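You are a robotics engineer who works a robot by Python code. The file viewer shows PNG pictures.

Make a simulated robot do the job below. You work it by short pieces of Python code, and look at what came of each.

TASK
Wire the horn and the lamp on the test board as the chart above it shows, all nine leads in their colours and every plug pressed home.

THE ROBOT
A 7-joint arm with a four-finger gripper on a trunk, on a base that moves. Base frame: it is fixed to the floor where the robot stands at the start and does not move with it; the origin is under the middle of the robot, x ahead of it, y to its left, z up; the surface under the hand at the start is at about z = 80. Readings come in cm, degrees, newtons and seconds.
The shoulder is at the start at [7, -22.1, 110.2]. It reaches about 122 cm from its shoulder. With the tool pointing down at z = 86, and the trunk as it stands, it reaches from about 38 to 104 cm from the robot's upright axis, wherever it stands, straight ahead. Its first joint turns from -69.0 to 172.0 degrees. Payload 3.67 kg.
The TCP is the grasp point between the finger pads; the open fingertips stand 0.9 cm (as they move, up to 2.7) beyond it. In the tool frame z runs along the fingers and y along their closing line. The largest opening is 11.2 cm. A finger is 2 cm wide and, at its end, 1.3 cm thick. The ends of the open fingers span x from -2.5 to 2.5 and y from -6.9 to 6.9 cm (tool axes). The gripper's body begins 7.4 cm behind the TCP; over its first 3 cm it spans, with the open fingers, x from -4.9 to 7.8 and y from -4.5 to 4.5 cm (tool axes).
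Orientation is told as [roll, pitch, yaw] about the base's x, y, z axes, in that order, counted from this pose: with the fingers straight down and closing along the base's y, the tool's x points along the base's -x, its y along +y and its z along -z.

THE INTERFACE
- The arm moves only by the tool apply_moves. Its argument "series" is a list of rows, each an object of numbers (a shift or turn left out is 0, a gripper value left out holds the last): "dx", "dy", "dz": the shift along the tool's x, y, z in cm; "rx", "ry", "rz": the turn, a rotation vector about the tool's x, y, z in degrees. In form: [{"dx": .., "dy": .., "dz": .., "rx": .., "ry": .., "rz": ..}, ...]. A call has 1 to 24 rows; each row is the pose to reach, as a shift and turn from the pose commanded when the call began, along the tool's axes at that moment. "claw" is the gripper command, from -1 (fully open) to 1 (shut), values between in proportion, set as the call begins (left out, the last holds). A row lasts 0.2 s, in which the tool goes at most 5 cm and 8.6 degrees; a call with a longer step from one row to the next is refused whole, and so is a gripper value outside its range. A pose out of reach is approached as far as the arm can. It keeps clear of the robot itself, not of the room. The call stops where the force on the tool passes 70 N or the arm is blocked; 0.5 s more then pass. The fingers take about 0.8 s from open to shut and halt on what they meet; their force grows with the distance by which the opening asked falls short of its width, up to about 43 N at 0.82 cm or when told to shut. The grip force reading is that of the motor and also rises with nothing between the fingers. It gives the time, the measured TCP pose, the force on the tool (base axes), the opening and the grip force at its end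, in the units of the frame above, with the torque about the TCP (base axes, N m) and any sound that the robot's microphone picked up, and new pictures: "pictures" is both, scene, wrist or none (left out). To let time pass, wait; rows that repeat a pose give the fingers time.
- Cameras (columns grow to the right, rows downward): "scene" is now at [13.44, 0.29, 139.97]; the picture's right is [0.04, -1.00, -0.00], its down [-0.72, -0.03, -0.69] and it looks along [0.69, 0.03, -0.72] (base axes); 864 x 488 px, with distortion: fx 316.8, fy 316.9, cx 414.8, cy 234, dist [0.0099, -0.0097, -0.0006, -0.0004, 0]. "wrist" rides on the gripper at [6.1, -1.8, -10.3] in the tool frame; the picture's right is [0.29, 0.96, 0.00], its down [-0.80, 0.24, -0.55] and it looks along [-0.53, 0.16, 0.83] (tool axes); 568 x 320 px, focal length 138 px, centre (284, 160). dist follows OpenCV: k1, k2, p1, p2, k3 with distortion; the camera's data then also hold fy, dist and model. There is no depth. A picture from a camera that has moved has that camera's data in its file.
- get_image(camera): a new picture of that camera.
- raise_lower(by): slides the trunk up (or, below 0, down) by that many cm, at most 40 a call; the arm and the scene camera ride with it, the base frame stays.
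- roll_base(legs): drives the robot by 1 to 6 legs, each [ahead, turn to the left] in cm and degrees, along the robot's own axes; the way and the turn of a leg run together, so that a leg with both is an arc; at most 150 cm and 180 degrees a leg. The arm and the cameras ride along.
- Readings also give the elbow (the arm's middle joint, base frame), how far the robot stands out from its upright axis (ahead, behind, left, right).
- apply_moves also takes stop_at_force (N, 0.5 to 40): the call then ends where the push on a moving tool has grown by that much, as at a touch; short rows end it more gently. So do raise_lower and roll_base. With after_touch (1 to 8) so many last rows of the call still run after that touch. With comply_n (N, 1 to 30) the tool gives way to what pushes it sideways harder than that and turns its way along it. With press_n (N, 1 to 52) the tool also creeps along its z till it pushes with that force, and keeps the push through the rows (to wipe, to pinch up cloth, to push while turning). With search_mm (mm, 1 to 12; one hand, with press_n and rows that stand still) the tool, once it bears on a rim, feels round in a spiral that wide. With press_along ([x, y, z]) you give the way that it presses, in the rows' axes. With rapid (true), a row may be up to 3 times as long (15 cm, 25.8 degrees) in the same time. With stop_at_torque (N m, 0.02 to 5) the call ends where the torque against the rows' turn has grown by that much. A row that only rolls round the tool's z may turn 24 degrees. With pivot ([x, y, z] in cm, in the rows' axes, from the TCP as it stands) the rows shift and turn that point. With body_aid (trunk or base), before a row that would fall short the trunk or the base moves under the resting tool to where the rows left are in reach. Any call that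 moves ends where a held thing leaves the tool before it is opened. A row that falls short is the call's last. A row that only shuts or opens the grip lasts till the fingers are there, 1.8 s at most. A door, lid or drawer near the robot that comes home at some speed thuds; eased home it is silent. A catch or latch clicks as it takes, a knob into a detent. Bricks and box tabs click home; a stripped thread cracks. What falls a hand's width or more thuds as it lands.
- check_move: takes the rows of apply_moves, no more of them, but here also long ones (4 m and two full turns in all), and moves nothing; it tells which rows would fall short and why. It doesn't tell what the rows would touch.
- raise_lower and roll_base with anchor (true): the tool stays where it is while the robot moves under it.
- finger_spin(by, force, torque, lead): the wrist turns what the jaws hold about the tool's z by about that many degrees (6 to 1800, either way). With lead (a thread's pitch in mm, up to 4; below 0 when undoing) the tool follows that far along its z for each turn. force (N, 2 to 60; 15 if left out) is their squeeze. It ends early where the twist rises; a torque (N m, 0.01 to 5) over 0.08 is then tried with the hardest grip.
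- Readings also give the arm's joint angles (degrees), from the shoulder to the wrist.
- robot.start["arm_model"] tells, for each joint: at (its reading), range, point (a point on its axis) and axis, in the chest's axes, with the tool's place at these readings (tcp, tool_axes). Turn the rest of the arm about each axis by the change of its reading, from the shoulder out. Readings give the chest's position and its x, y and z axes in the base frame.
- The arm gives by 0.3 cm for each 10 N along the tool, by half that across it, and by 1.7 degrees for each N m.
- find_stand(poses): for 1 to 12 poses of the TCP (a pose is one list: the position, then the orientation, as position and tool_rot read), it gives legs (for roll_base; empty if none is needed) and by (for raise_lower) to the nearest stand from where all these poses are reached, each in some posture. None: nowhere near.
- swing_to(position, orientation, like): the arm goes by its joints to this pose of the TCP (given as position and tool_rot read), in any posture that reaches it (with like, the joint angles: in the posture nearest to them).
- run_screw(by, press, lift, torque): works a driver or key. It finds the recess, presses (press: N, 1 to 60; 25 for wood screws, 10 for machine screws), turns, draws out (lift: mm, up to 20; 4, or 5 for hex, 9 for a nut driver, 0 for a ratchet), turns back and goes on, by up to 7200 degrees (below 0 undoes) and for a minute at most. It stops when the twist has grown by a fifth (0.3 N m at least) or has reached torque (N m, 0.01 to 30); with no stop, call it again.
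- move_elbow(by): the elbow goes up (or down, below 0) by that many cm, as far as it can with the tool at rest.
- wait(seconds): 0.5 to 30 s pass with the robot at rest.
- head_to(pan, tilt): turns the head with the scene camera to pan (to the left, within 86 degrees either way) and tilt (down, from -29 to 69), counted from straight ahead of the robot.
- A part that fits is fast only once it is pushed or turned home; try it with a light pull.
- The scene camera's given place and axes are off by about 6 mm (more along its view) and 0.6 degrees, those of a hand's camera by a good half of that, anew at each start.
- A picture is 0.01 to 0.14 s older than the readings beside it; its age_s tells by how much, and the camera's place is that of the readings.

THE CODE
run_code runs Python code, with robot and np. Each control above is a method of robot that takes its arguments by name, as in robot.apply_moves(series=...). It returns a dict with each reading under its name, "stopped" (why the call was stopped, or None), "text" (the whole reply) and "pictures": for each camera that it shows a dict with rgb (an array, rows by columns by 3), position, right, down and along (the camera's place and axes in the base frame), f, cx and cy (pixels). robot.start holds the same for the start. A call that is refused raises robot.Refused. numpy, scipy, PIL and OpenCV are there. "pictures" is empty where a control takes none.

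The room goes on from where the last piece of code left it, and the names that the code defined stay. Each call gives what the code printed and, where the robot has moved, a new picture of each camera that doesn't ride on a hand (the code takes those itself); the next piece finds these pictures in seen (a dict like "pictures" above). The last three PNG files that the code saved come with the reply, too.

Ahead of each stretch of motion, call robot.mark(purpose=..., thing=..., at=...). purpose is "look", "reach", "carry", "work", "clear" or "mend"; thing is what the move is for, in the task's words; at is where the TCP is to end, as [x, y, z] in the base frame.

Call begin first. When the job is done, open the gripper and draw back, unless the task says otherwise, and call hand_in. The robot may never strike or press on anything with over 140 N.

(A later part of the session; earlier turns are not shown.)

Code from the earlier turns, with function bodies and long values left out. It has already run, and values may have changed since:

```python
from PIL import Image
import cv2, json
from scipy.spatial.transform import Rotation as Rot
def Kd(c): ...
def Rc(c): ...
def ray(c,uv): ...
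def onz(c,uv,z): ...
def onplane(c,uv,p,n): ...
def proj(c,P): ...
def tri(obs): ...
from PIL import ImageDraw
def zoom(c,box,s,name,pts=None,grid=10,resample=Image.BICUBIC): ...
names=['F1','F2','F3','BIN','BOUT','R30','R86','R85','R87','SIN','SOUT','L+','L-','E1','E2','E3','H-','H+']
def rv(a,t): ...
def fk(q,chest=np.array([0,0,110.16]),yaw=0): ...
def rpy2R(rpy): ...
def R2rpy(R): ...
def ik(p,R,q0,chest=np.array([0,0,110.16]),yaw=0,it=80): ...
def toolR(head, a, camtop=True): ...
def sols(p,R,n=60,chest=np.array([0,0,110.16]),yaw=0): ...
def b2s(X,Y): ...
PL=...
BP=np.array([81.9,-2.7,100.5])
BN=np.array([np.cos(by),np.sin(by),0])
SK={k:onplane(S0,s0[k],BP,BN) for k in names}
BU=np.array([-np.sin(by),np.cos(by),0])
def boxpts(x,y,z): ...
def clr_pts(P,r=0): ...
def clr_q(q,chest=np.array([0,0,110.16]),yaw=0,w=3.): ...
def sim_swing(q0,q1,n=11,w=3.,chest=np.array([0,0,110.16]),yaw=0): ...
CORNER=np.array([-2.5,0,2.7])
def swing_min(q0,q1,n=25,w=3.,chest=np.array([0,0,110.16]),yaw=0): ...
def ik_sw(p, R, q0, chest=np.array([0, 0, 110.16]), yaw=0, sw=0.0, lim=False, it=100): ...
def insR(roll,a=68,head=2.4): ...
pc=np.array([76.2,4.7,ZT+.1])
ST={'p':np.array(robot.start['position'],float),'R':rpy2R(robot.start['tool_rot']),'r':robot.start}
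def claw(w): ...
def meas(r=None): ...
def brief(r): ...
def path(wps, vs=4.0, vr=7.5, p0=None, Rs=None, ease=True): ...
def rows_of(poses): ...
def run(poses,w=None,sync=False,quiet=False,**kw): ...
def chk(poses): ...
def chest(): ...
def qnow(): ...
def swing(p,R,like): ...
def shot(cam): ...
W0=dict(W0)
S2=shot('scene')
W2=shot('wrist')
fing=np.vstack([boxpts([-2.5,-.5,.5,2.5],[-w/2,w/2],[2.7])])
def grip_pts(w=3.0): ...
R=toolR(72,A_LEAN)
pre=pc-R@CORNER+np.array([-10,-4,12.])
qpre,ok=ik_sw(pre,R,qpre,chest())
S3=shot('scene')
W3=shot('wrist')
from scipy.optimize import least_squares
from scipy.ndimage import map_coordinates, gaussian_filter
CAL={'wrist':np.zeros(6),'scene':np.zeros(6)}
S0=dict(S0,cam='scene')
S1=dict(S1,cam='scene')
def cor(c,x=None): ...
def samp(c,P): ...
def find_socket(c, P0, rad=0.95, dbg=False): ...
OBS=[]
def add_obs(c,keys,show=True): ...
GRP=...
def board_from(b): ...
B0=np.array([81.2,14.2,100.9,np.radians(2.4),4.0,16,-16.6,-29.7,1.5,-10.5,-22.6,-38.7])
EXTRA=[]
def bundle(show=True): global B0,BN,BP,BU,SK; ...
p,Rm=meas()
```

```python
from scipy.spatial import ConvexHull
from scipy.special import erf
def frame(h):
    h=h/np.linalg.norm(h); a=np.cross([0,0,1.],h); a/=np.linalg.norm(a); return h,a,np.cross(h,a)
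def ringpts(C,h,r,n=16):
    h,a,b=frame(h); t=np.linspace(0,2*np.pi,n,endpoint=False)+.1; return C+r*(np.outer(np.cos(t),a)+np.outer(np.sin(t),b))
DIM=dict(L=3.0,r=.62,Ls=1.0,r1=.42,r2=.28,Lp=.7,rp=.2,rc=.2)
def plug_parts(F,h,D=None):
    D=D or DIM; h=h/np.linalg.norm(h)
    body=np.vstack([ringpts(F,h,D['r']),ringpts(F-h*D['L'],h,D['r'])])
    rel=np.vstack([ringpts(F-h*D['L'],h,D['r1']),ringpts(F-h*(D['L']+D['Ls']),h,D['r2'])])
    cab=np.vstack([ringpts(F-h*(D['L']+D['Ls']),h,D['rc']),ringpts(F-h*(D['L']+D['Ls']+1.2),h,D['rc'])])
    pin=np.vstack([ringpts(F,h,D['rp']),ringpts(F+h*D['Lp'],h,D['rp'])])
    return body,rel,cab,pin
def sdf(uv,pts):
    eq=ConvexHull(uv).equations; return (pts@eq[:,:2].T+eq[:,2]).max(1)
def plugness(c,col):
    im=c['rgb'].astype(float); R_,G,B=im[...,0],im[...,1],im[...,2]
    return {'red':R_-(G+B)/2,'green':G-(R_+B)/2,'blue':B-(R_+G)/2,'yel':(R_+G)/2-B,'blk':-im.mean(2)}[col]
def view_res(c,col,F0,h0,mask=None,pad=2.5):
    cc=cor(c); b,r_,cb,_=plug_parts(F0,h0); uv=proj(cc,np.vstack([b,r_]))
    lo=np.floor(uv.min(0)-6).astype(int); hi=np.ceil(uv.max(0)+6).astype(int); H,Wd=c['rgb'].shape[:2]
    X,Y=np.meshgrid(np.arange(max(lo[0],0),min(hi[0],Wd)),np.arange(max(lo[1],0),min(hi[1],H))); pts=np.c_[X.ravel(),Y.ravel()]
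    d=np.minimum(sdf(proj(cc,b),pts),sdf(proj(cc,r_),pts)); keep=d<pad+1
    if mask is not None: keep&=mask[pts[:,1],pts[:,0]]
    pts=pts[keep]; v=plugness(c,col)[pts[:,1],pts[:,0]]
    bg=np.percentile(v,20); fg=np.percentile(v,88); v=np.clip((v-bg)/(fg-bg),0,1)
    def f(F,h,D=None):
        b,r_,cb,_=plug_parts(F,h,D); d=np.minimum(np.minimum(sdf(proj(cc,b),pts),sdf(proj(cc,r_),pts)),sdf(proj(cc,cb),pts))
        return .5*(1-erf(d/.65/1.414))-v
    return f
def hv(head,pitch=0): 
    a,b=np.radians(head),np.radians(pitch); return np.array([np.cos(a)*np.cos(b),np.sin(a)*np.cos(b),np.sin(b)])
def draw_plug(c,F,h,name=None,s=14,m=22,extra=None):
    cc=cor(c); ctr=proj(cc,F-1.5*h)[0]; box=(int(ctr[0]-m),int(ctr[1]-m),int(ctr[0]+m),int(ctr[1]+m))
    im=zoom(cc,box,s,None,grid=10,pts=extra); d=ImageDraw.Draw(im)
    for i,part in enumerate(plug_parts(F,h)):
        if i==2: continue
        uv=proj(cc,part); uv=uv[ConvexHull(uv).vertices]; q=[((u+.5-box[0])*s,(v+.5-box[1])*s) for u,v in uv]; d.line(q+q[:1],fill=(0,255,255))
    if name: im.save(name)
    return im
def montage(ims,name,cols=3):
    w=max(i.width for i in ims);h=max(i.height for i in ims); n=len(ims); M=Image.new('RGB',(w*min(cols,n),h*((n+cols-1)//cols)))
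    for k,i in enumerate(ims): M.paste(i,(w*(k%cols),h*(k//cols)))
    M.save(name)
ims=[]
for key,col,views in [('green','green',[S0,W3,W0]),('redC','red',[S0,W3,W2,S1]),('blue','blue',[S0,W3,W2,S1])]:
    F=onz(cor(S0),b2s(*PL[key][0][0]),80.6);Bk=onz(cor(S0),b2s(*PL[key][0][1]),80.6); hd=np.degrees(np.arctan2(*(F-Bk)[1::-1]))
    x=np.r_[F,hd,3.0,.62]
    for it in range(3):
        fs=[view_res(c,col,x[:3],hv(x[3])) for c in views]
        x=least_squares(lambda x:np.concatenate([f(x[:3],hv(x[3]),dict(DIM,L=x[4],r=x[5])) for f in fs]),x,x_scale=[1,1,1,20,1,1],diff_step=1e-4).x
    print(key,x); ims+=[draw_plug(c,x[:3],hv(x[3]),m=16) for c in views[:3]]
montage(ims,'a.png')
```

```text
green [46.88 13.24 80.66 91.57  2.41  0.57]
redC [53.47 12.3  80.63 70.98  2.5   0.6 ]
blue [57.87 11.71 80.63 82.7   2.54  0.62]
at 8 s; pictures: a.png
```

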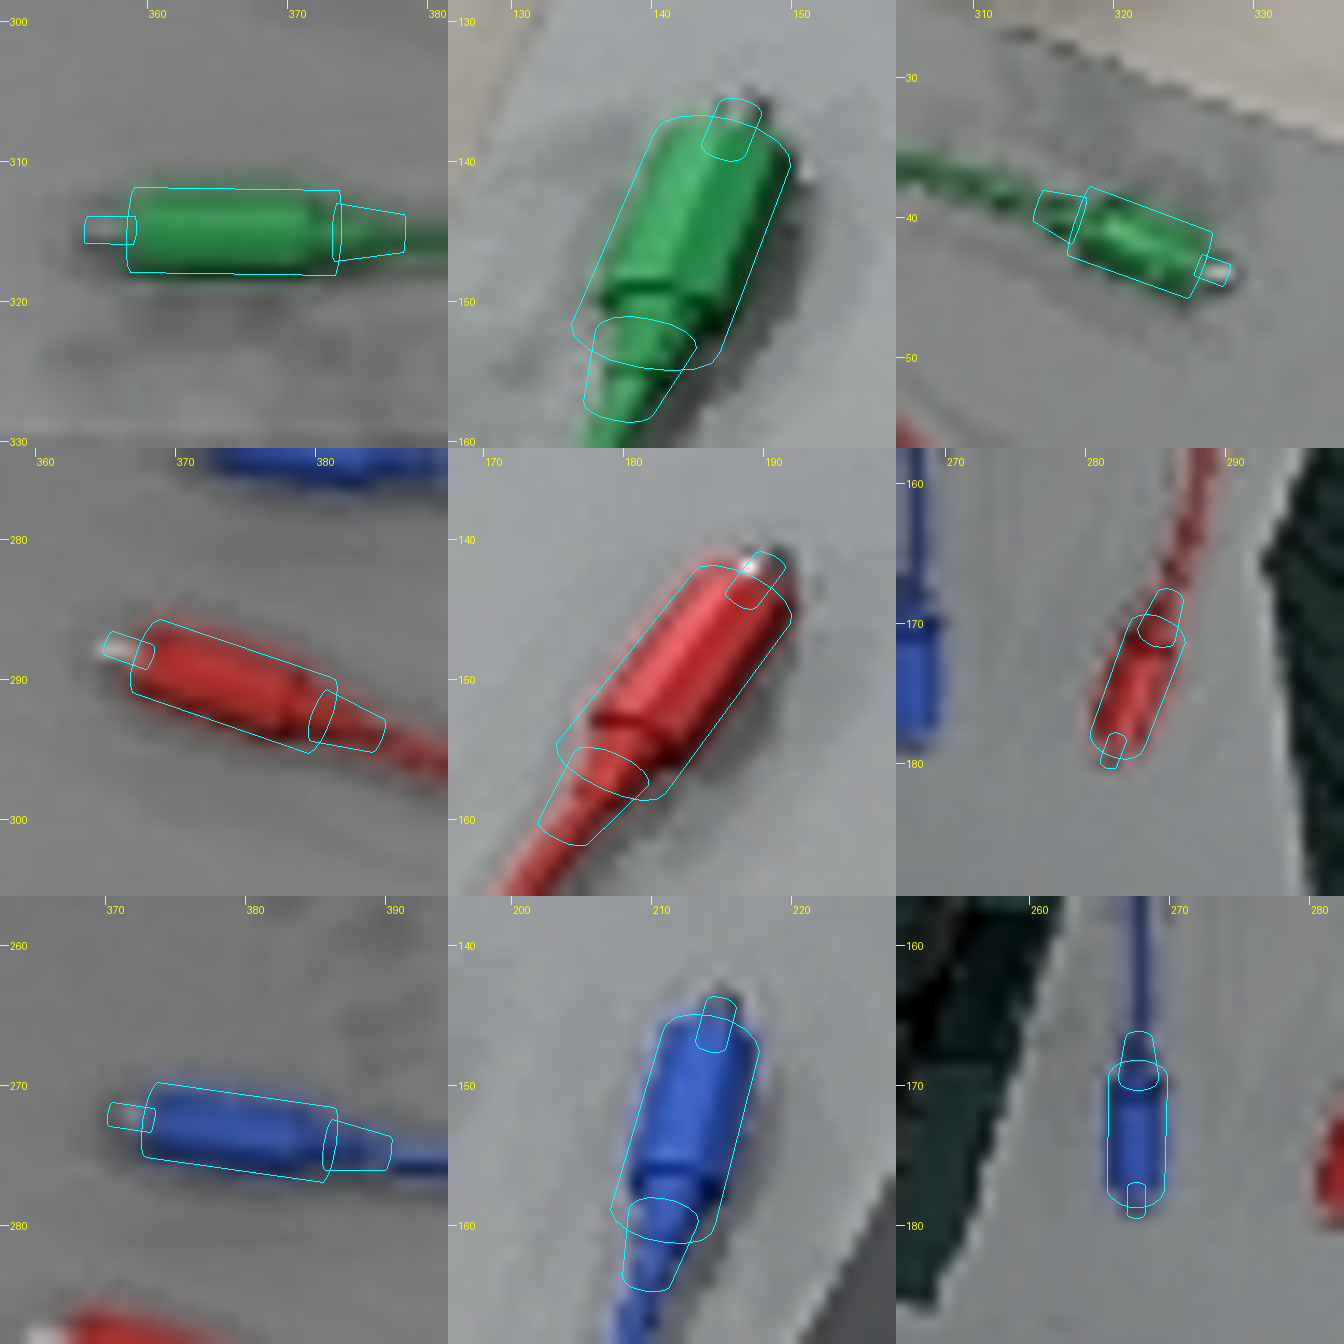

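```python
DIM.update(L=2.55,r=.6,Ls=1.0,r1=.43,r2=.28); ZT=80.05; ZP=ZT+.58
def fit_plug(views,col,F,hd,freez=False,masks=None,pitch=False):
    x=np.r_[F[:2],hd,F[2],0.]; n=3+(1 if freez else 0)+(1 if pitch else 0); masks=masks or [None]*len(views)
    def full(y): return np.r_[y,x[n:]]
    for it in range(3):
        fs=[view_res(c,col,np.r_[x[:2],x[3]],hv(x[2],x[4]),m) for c,m in zip(views,masks)]
        def res(y):
            y=full(y); return np.concatenate([f(np.r_[y[:2],y[3]],hv(y[2],y[4])) for f in fs])
        def jac(y):
            r0=res(y); st=[.01,.01,.3,.01,.3]; return np.array([(res(y+np.eye(n)[i]*st[i])-r0)/st[i] for i in range(n)]).T
        o=least_squares(res,x[:n],jac=jac,x_scale=[1,1,20,1,20][:n],loss='soft_l1',f_scale=.3); x=full(o.x)
    return (np.r_[x[:2],x[3]],x[2],x[4]) if pitch else (np.r_[x[:2],x[3]],x[2])
PLG={}
for key in PL:
    col=key.rstrip('ABC')
    for j,side in enumerate('LR'):
        F=onz(cor(S0),b2s(*PL[key][j][0]),ZP);Bk=onz(cor(S0),b2s(*PL[key][j][1]),ZP); hd=np.degrees(np.arctan2(*(F-Bk)[1::-1]))
        PLG[key+side]=fit_plug([S0],col,F,hd); print(key+side,*PLG[key+side])
F,hd=fit_plug([S0,S1,W2],'red',*PLG['redAL'],freez=True); print(F,hd)
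p2,R2=S2['pose']
tp=np.vstack([boxpts([-4.9],[-2,2],[-9.5,-14]),boxpts([-2.7,2.7],[-4.5],[-7.4,-14.2]),boxpts([-2.5,-.5,.5,2.5],[-3.1],[2.6])])
zoom(cor(S2),(410,280,540,420),9,'a.png',pts=proj(cor(S2),tp@R2.T+p2))
```

```text
redAL [76.19  6.82 80.63] 89.87454350504481
redAR [ 78.57 -40.12  80.63] -85.9973122796581
blkAL [72.96 15.97 80.63] 91.39720997850328
blkAR [ 75.01 -30.9   80.63] -86.6839594275039
blkBL [69.33  5.44 80.63] 91.54235473439341
blkBR [ 71.6  -41.36  80.63] -88.35245938742122
redBL [66.09 15.5  80.63] 91.13298433385756
redBR [ 68.15 -31.47  80.63] -86.48020978474264
yelL [62.97  4.42 80.63] 93.2812701685053
yelR [ 66.75 -42.41  80.63] -84.60442990216794
blkCL [58.8   4.21 80.63] 89.14537132360832
blkCR [ 60.27 -42.69  80.63] -88.5670572770973
blueL [57.9  11.68 80.63] 82.81952742954181
blueR [ 51.55 -34.81  80.63] -94.63968565647113
redCL [53.5  12.3  80.63] 71.04760828347673
redCR [ 56.75 -33.66  80.63] -93.47946810034995
greenL [46.94 13.22 80.63] 90.2105185686008
greenR [ 48.27 -33.77  80.63] -88.01700807168413
[76.1   6.79 80.63] 90.9395455515897
at 8 s; pictures: a.png
```

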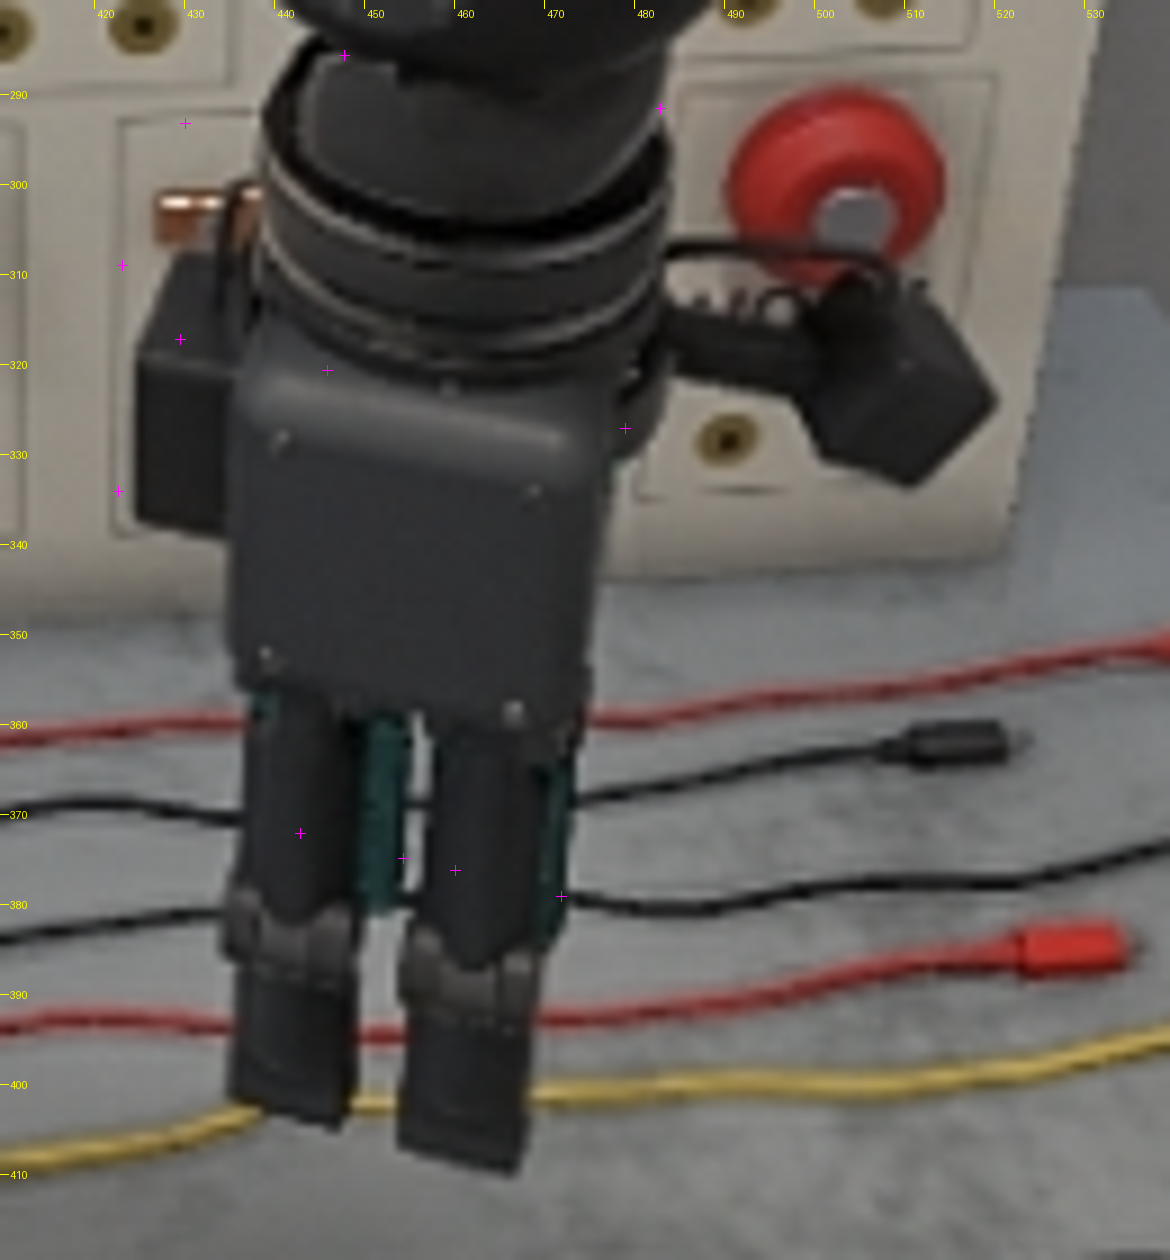

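```python
CORNER=np.array([-2.5,0,2.65]); A_LEAN=73; BACK=1.8
def grip_pts(w=3.0):
    return np.vstack([boxpts([-2.5,2.5],[-w/2-1.3,w/2+1.3],[2.65]),boxpts([-2.7,2.7],[-w/2-2.2,w/2+2.2],[-1.0]),
      boxpts([-2.8,2.8],[-4.5,4.5],[-7.4,-13.5]),boxpts([-4.9],[-1.6,1.6],[-8.8,-12.5]),boxpts([8.8],[-4,.5],[-9.5,-13.5])])
COMP=[(SK['L+']-2*BU+[-.6,0,7.8],3.0),(SK['H-']-2*BU+[-.8,0,7.8],3.5),(SK['R86']-2*BU+[-1.3,0,8],2.6),(SK['BIN']-2*BU+[-.8,0,8],2.2),(SK['SIN']-2*BU+[-.4,0,7.8],1.7)]
def grasp_pose(F,hd,gh=None,dz=0.):
    gh=hd if gh is None else gh; R=toolR(gh,A_LEAN)
    c=F-2.1*hv(hd)+(2.1-BACK)*hv(gh); c[2]=ZT+.08+dz
    return c-R@CORNER,R
def clr_path(ps,w):
    return np.min([clr_pts(grip_pts(w)@R.T+p) for p,R in ps],axis=0)
F,hd=np.array([76.1,6.8,ZP]),91.
g,R=grasp_pose(F,hd,72)
print(clr_pts(grip_pts(2.2)@R.T+g))
ps=path([(g+[-1.5,-.5,4.5],R),(g+[0,0,1.6],R)],vs=3.5)
print(clr_path(ps,3.6)); chk(ps)
robot.mark(purpose='reach',thing='red lead, left plug',at=g.tolist())
r=run(ps)
W4=shot('wrist'); S4=shot('scene')
zoom(W4,(0,0,568,320),2.5,'b.png',grid=50); draw_plug(W4,F,hv(hd),'a.png',s=14,m=40)
```

```text
[ 0.08  2.28 41.82]
[ 1.68  0.81 38.34]
6 rows: every row is in reach
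t 9.8 pos [75.56, 3.16, 84.8] rot [-0.4, 73.1, -108.3] F [-0.1, -0.9, 1.9] T [0.0, -0.03, 0.0] w 3.57 gf 0.0 
  q [124.1, -3.4, 3.2, 107.4, -73.2, 66.8, -163.5] elbow [51.71, -19.09, 136.23] chest [-0.02, 0.03, 110.16] stopped: None
  > joints allow a turn about the tool's z of: [340.0, -10.0]
  err [-0.11 -0.11 -0.1 ] [0.13 0.08 0.08]
at 10 s; pictures: scene, b.png, a.png
```

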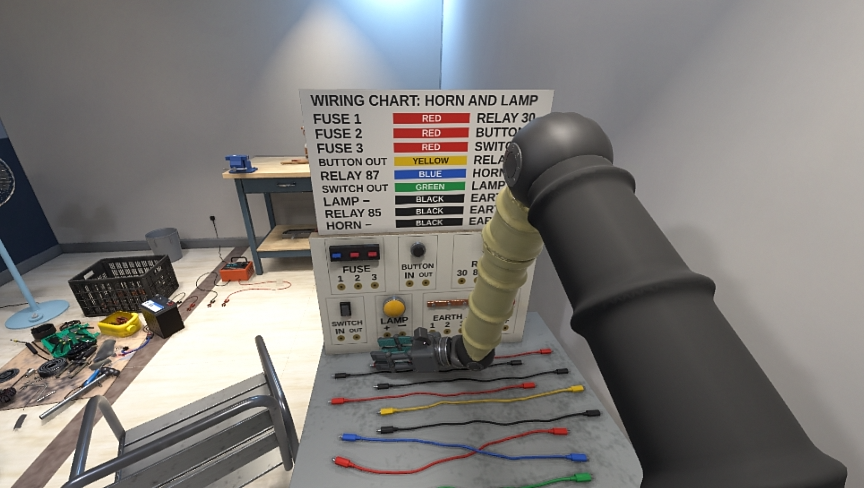

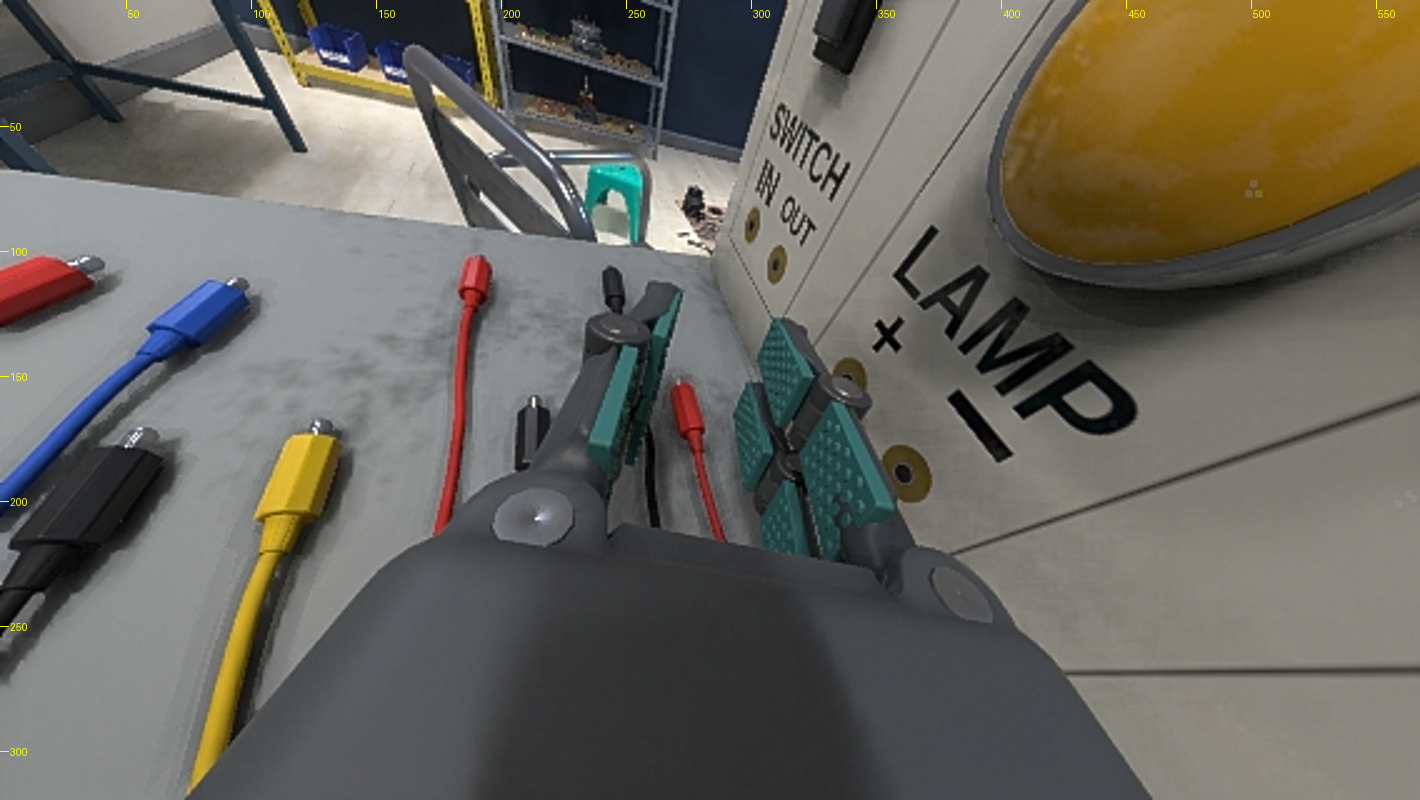

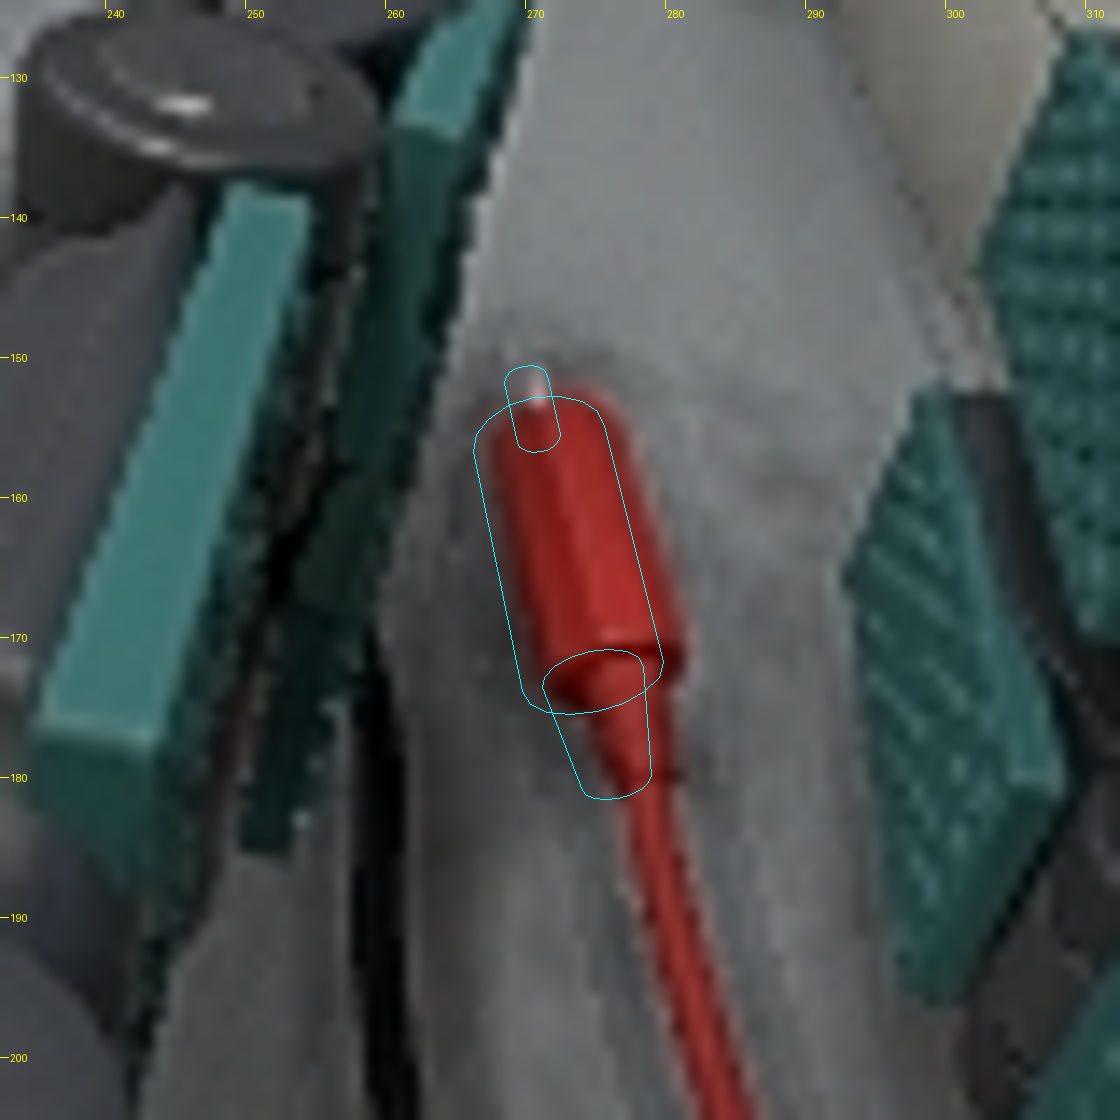

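```python
add_obs(W4,['SIN','SOUT']); bundle()
F,hd=fit_plug([W4],'red',F,hd); print(F,hd)
print(fit_plug([W4,W2,S0,S1],'red',F,hd,freez=True))
ims=[draw_plug(W4,F,hv(hd),s=14,m=24)]
for key,col in (('yelL','yel'),('blkCL','blk'),('blueL','blue')):
    f,h=fit_plug([W4,S0,S1],col,*PLG[key],freez=True); print(key,f,h); ims.append(draw_plug(W4,f,hv(h),s=8,m=42))
montage(ims,'a.png',2)
```

```text
SIN [300.3  89.8] [-0.21  0.27  0.96] 11.5 | SOUT [310.1 105.6] [-0.2   0.28  0.95] 11.1 | 
wrist [ 0.05 -0.01 -0.11] [ 0.05 -0.16 -0.2 ] sd [0.05 0.04 0.12] [0.06 0.08 0.13]
scene [ 0.   -0.45  0.58] [ 0.11 -0.1  -0.15] sd [0.19 0.17 0.17]
board [ 80.87  13.84 101.18] 2.39 [  3.99  15.66 -16.47 -29.46   1.5  -10.49 -22.46 -38.43] sd [0.09 0.08 0.11] 0.15 [0.01 0.04]
scene 18 0.03 [-0.01 -0.    0.01] [0.01 0.01 0.01]
scene 18 0.03 [ 0.01 -0.01 -0.  ] [-0.01 -0.01 -0.01]
wrist 11 0.07 [-0.   -0.01  0.  ] [-0.01 -0.    0.  ]
wrist 10 0.05 [ 0.    0.01 -0.03] [-0.   -0.02 -0.03]
wrist 6 0.08 [ 0.06 -0.02  0.  ] [0.04 0.06 0.03]
wrist 2 0.07 [-0.06  0.02  0.02] [-0.03 -0.04 -0.01]
[76.25  6.85 80.63] 91.6673346299459
(array([76.25,  6.83, 80.6 ]), np.float64(91.59431750206699))
yelL [62.97  4.41 80.68] 94.7897797922826
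blkCL [59.1   4.13 80.33] 90.74920732329876
blueL [57.92 11.69 80.69] 83.38665514187065
at 10 s; pictures: a.png
```

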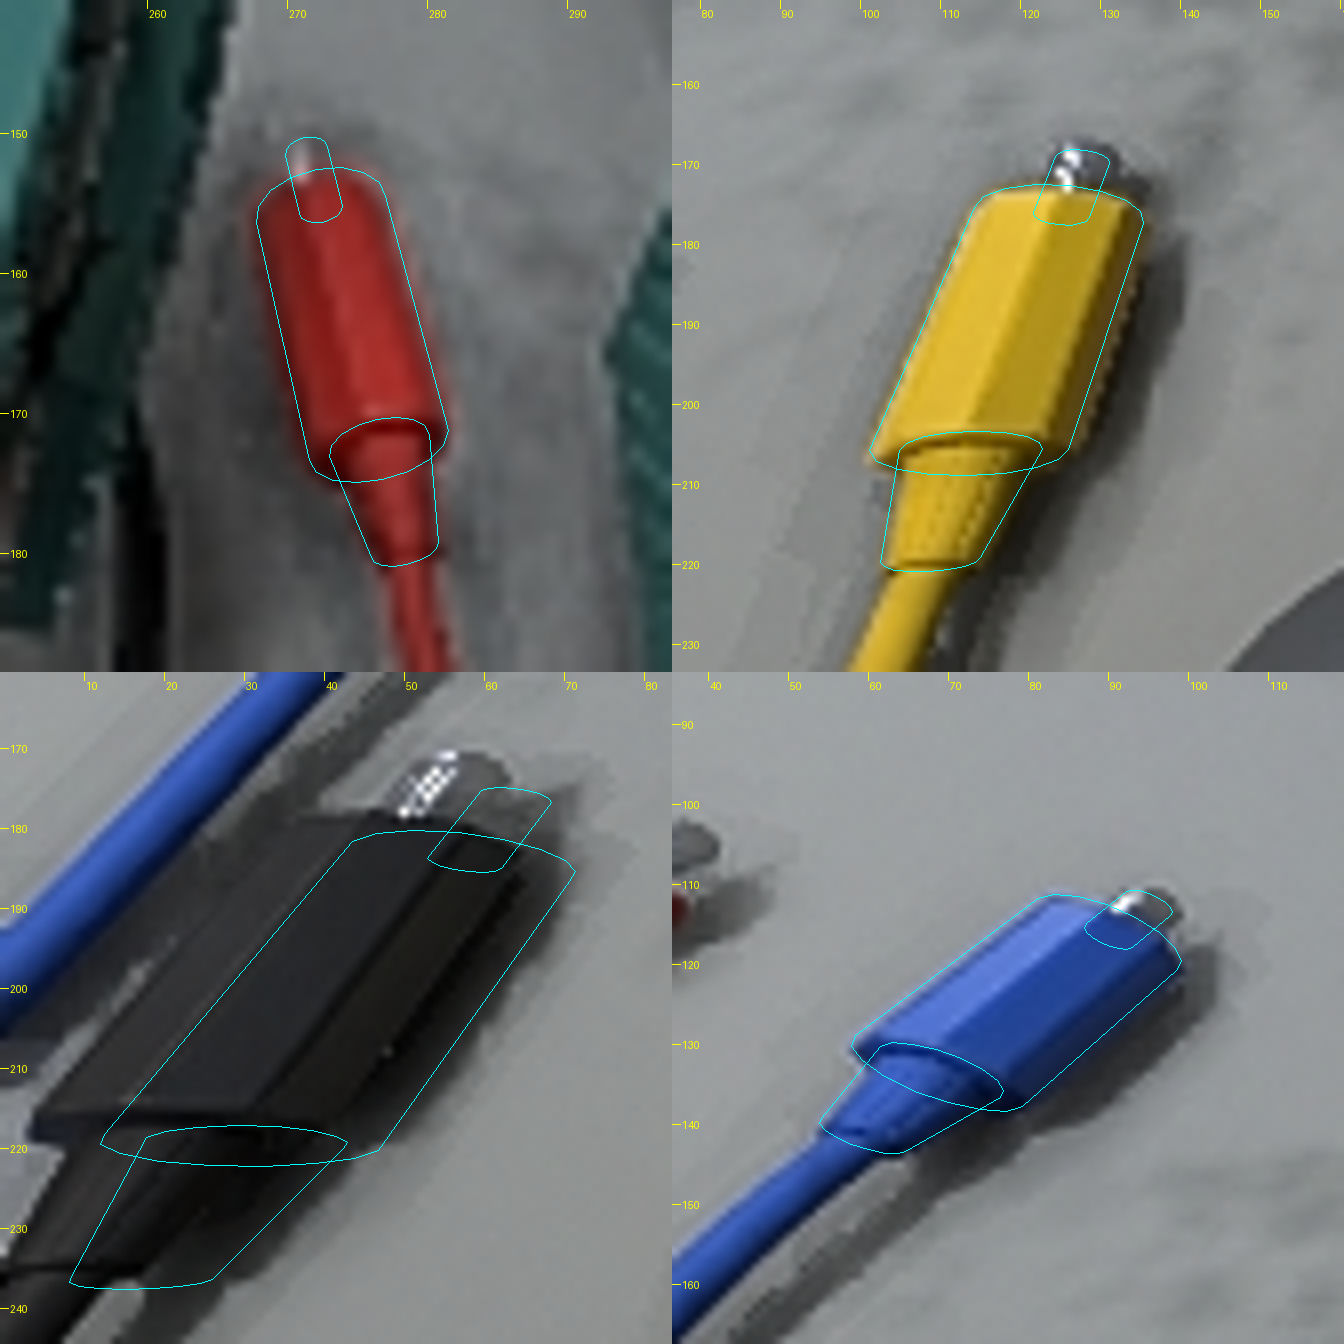

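```python
DIM.update(Lp=.8,rp=.24,r1=.39,r2=.26)
F,hd=np.array([76.25,6.84,80.62]),91.6
g,R=grasp_pose(F,hd,72,dz=.04)
pm,Rm=meas(); e=pm-ST['p']; print(g,e)
tgt=g-e*np.array([.5,.5,.5])
ps=[(tgt+[0,0,z],R) for z in (1.4,1.0,.6,.3,.1,0,0)]
r=run(ps,w=2.2,stop_at_force=4)
pm,Rm=meas(); print('corner',pm+Rm@CORNER,'want',g+R@CORNER)
W5=shot('wrist'); draw_plug(W5,F,hv(hd),'a.png',s=14,m=40)
```

```text
[75.84  3.31 83.34] [-0.11 -0.11 -0.1 ]
t 11.3 pos [75.95, 3.38, 83.47] rot [-0.6, 73.1, -108.4] F [-0.7, 1.0, 1.1] T [0.04, 0.04, -0.02] w 2.17 gf 0.1 
  q [122.5, -3.1, 3.5, 106.4, -73.2, 66.6, -164.3] elbow [52.81, -19.19, 135.01] chest [-0.03, 0.03, 110.16] stopped: None
  > joints allow a turn about the tool's z of: [340.0, -10.0]
  err [0.05 0.01 0.09] [0.15 0.13 0.17]
corner [76.49  5.1  80.31] want [76.4   5.03 80.17]
at 11 s; pictures: scene, a.png
```

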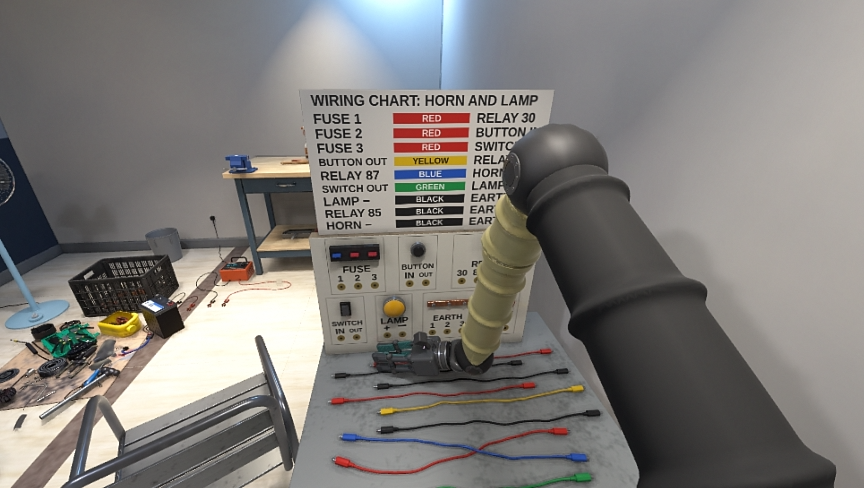

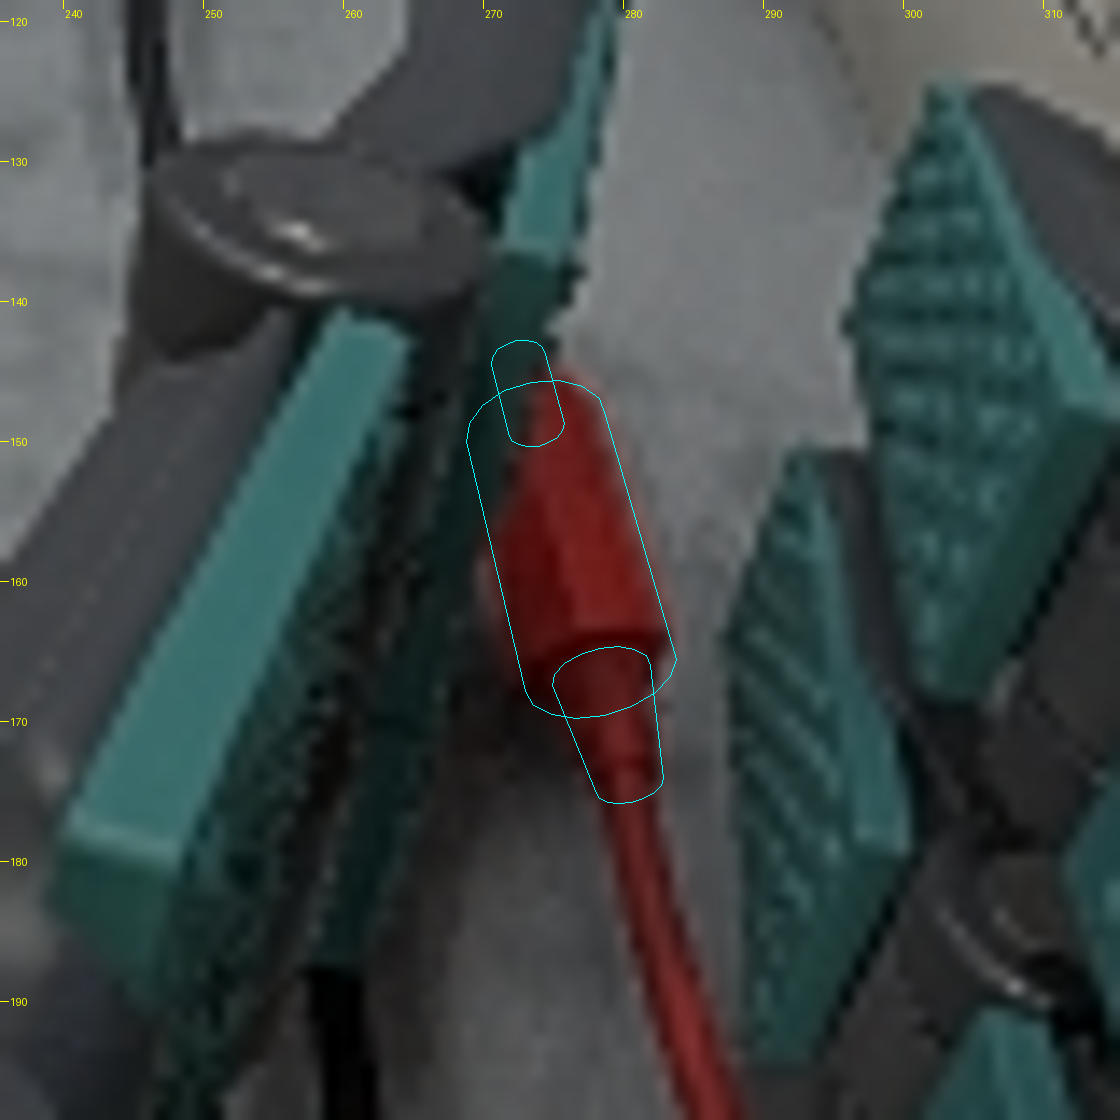

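```python
tgt=ST['p']+[-.08,-.06,-.17]
r=run([(tgt,R),(tgt,R)],stop_at_force=4)
pm,Rm=meas(); print('corner',pm+Rm@CORNER)
if not r['stopped']:
    r=run([(ST['p'],ST['R'])],w=0)
    pm,Rm=meas(); print('corner',pm+Rm@CORNER)
    W6=shot('wrist'); S6=shot('scene')
    Fg=pm+Rm@CORNER+hv(72)*BACK; Fg[2]=80.65
    draw_plug(W6,Fg,hv(72),'a.png',s=14,m=40); draw_plug(S6,Fg,hv(72),'b.png',s=14,m=40)
```

```text
t 12.5 pos [75.93, 3.37, 83.45] rot [-0.7, 73.2, -108.7] F [0.8, -0.1, 1.6] T [0.05, 0.02, -0.01] w 2.17 gf 0.0 
  q [122.4, -3.1, 3.5, 106.5, -73.1, 66.6, -164.3] elbow [52.81, -19.19, 135.01] chest [-0.03, 0.04, 110.16] stopped: stopped in row 2: the force on the tool changed by as much as was asked; the commanded pose now lies on the row's line, as far along as the tool got
  > joints allow a turn about the tool's z of: [340.0, -10.0]
  > stopped in row 2: the force on the tool changed by as much as was asked; the commanded pose now lies on the row's line, as far along as the tool got
  err [0.11 0.06 0.24] [ 0.25  0.13 -0.03]
corner [76.48  5.1  80.29]
at 13 s; pictures: scene
```

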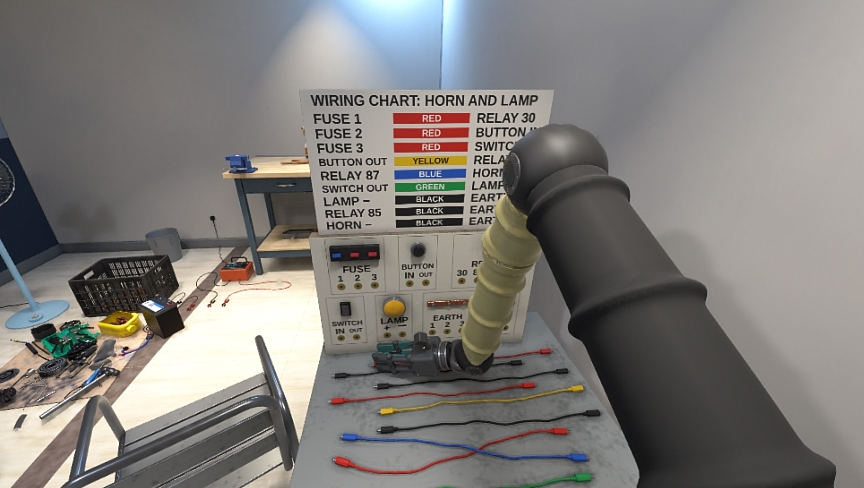

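```python
for uv in [(259.5,172),(260,185),(261,200),(262.5,209)]: print(onz(cor(W4),uv,80.27))
for uv in [(246,120),(246.5,129),(259.5,190),(261,198)]: print(onz(cor(W5),uv,80.27))
pm,Rm=meas()
for y in (-2.4,-1.1,1.1,2.4): print(y,pm+Rm@np.array([-2.5,y,2.65]),pm+Rm@np.array([-2.7,y*1.3,-1]))
r=robot.wait(seconds=.6); print(r['text'])
```

```text
[74.39  4.65 80.27]
[74.26  2.98 80.27]
[74.17  1.29 80.27]
[74.21  0.36 80.27]
[73.37 12.32 80.27]
[73.33 10.49 80.27]
[74.04  1.91 80.27]
[74.09  1.1  80.27]
-2.4 [74.2   5.84 80.3 ] [72.42  2.69 81.17]
-1.1 [75.43  5.44 80.29] [74.02  2.16 81.16]
1.1 [77.53  4.76 80.29] [76.74  1.28 81.15]
2.4 [78.76  4.36 80.28] [78.35  0.75 81.14]
time: 13.2
position: [75.92, 3.37, 83.45]
tool_rot: [-0.7, 73.2, -108.7]
contact_force: [-0.4, 0.3, 2.3]
mean force: [0.29, 0.34, 2.05]
wrist_torque: [0.07, 0.03, 0.0]
gripper_width: 2.17
finger_force: 0.1
joint angles: [122.4, -3.1, 3.5, 106.5, -73.1, 66.6, -164.3]
elbow: [52.81, -19.19, 135.01]
trunk travel left (down, up): [-55.0, 29.0]
robot x, y, heading: [-0.07, -0.1, 0.3]
stands out: [79.1, 28.0, 30.0, 30.0]
chest position: [-0.03, 0.04, 110.16]
chest axes: [[1.0, 0.0, -0.0001], [0.0, 1.0, 0.0002], [0.0001, -0.0002, 1.0]]
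head pan, tilt: [-3.0, 24.1]
at 13 s; pictures: scene
```

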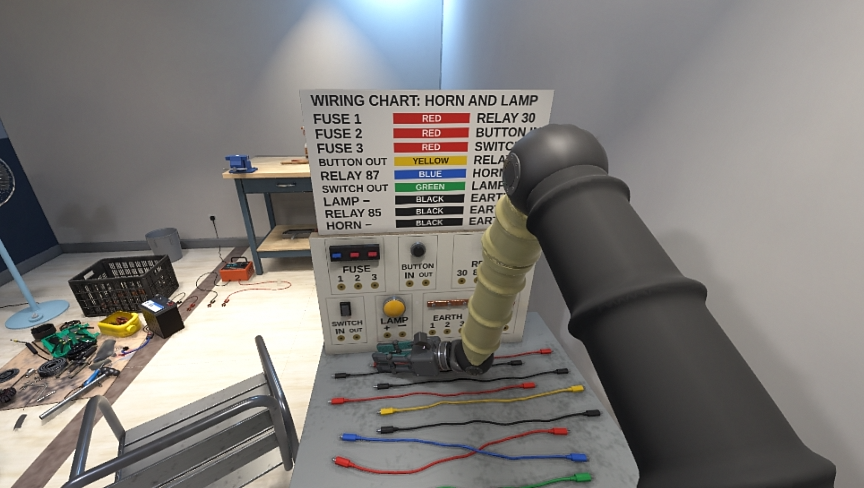

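```python
R=toolR(72,A_LEAN)
p0=ST['p'].copy(); side=np.array([np.cos(np.radians(-18)),np.sin(np.radians(-18)),0])
ps=[(p0+side*.2+[0,0,.03],R),(p0+side*.35+[0,0,.0],R),(p0+side*.35+[0,0,-.1],R),(p0+side*.35+[0,0,-.17],R),(p0+side*.35+[0,0,-.17],R)]
r=run(ps,w=1.6,stop_at_force=5)
pm,Rm=meas(); print('corner',pm+Rm@CORNER)
r=run([(ST['p'],ST['R'])],w=0)
pm,Rm=meas(); print('corner',pm+Rm@CORNER)
W6=shot('wrist'); S6=shot('scene')
Fg=pm+Rm@CORNER+hv(72)*BACK; Fg[2]=80.65
draw_plug(W6,Fg,hv(72),'a.png',s=14,m=40); draw_plug(S6,Fg,hv(72),'b.png',s=14,m=40)
```

```text
t 14.3 pos [76.29, 3.21, 83.42] rot [-1.3, 73.4, -109.1] F [0.9, 0.2, 5.2] T [0.08, 0.07, -0.01] w 1.57 gf 0.5 
  q [122.2, -3.0, 3.4, 106.0, -73.4, 66.8, -163.8] elbow [52.98, -19.29, 134.84] chest [-0.05, 0.03, 110.16] stopped: None
  > joints allow a turn about the tool's z of: [340.0, -10.0]
  err [ 0.03 -0.05  0.14] [0.5  0.23 0.14]
corner [76.83  4.95 80.27]
t 14.9 pos [76.26, 3.22, 83.43] rot [0.3, 73.4, -107.9] F [-1.1, 0.6, 4.7] T [0.11, 0.08, 0.0] w 1.3 gf 42.1 
  q [122.3, -3.1, 3.3, 106.1, -73.3, 66.7, -164.3] elbow [53.11, -19.26, 134.7] chest [-0.05, 0.03, 110.16] stopped: None
  > mean force: [-0.54, 0.47, 4.82]
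  > joints allow a turn about the tool's z of: [340.0, -10.0]
  err [-0.   -0.04  0.15] [ 0.35 -0.21 -0.19]
corner [76.83  4.95 80.28]
at 15 s; pictures: scene, a.png, b.png
```

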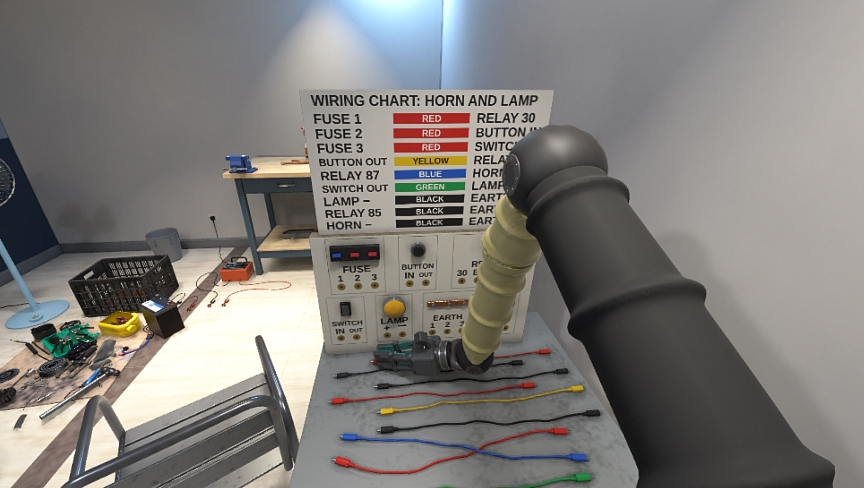

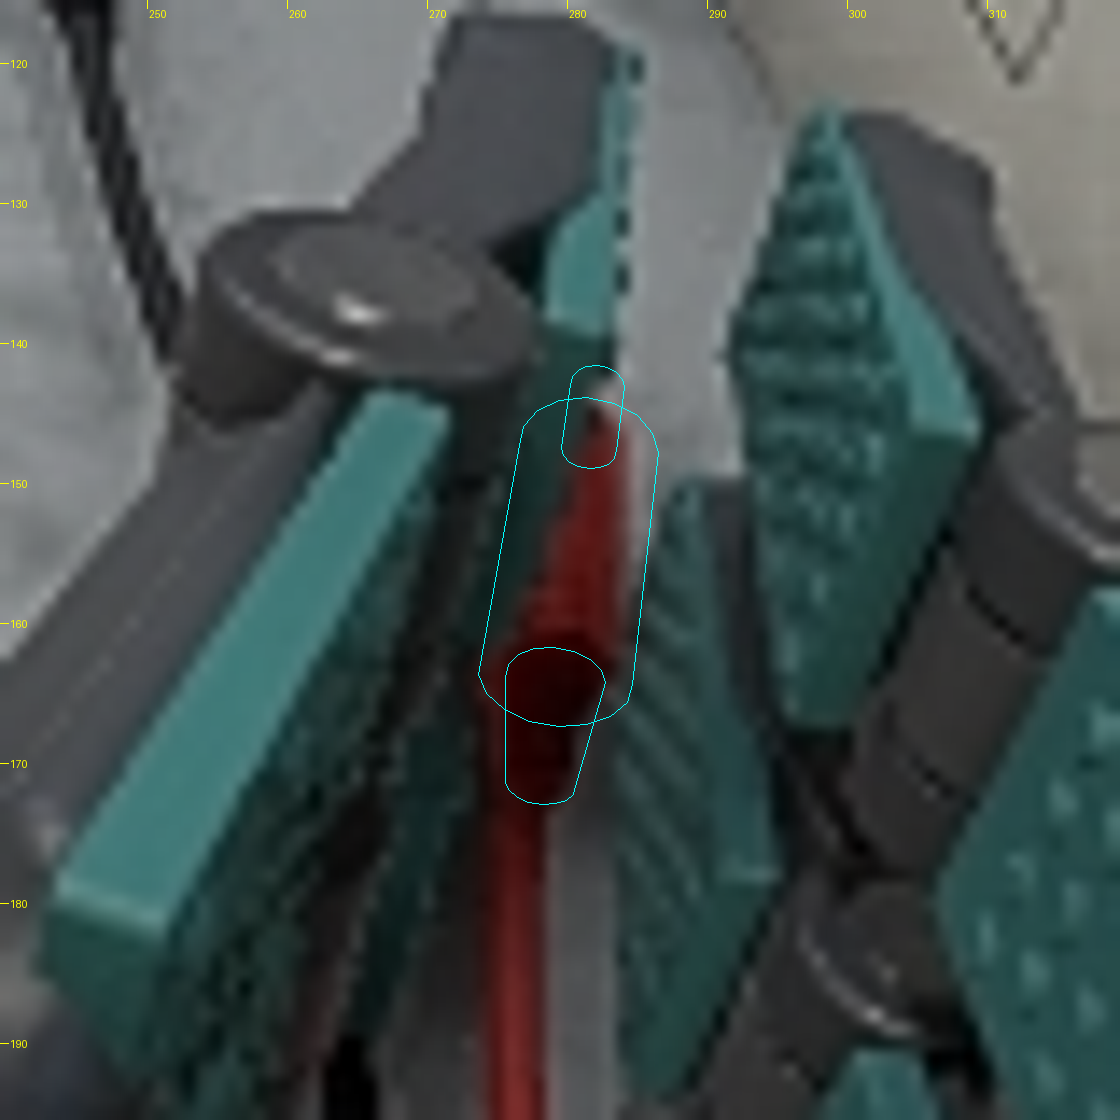

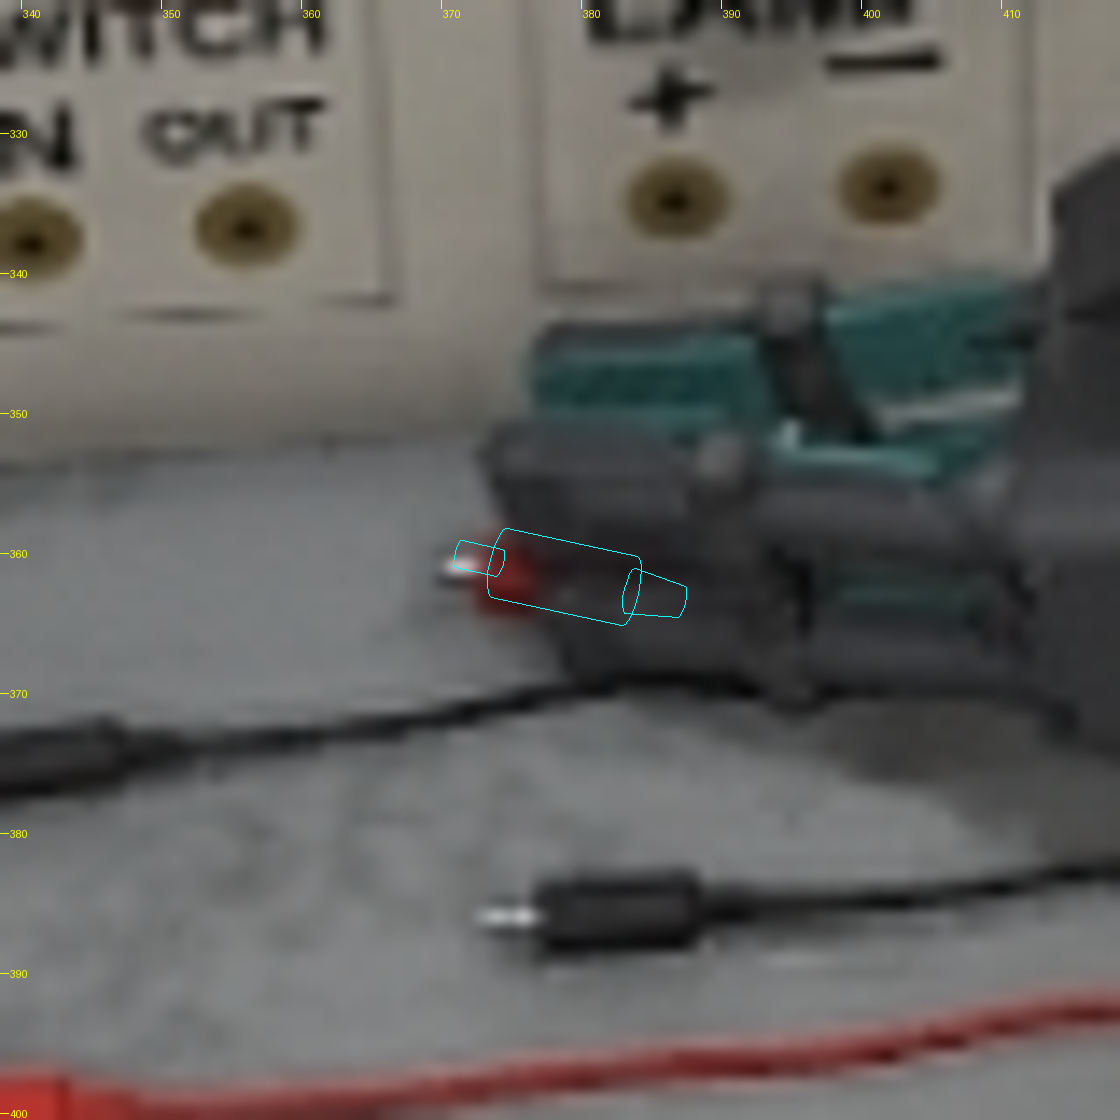

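```python
def fpts(w,z=2.65): return boxpts([-2.5,-.5,.5,2.5],[-w/2,w/2],[z])
ims=[]
for c in (W4,W5,W6):
    p_,R_=c['pose']; P=np.vstack([fpts(c['w']),fpts(c['w'],-.3)])
    ims.append(zoom(cor(c),(250,105,320,200),7.5,None,pts=proj(cor(c),P@R_.T+p_)))
montage(ims,'a.png')
im=np.clip((W6['rgb']/255.)**.5*255,0,255).astype(np.uint8)
zoom(dict(W6,rgb=im),(255,130,305,215),14,'b.png',resample=Image.NEAREST)
```

```text
at 15 s; pictures: a.png, b.png
```

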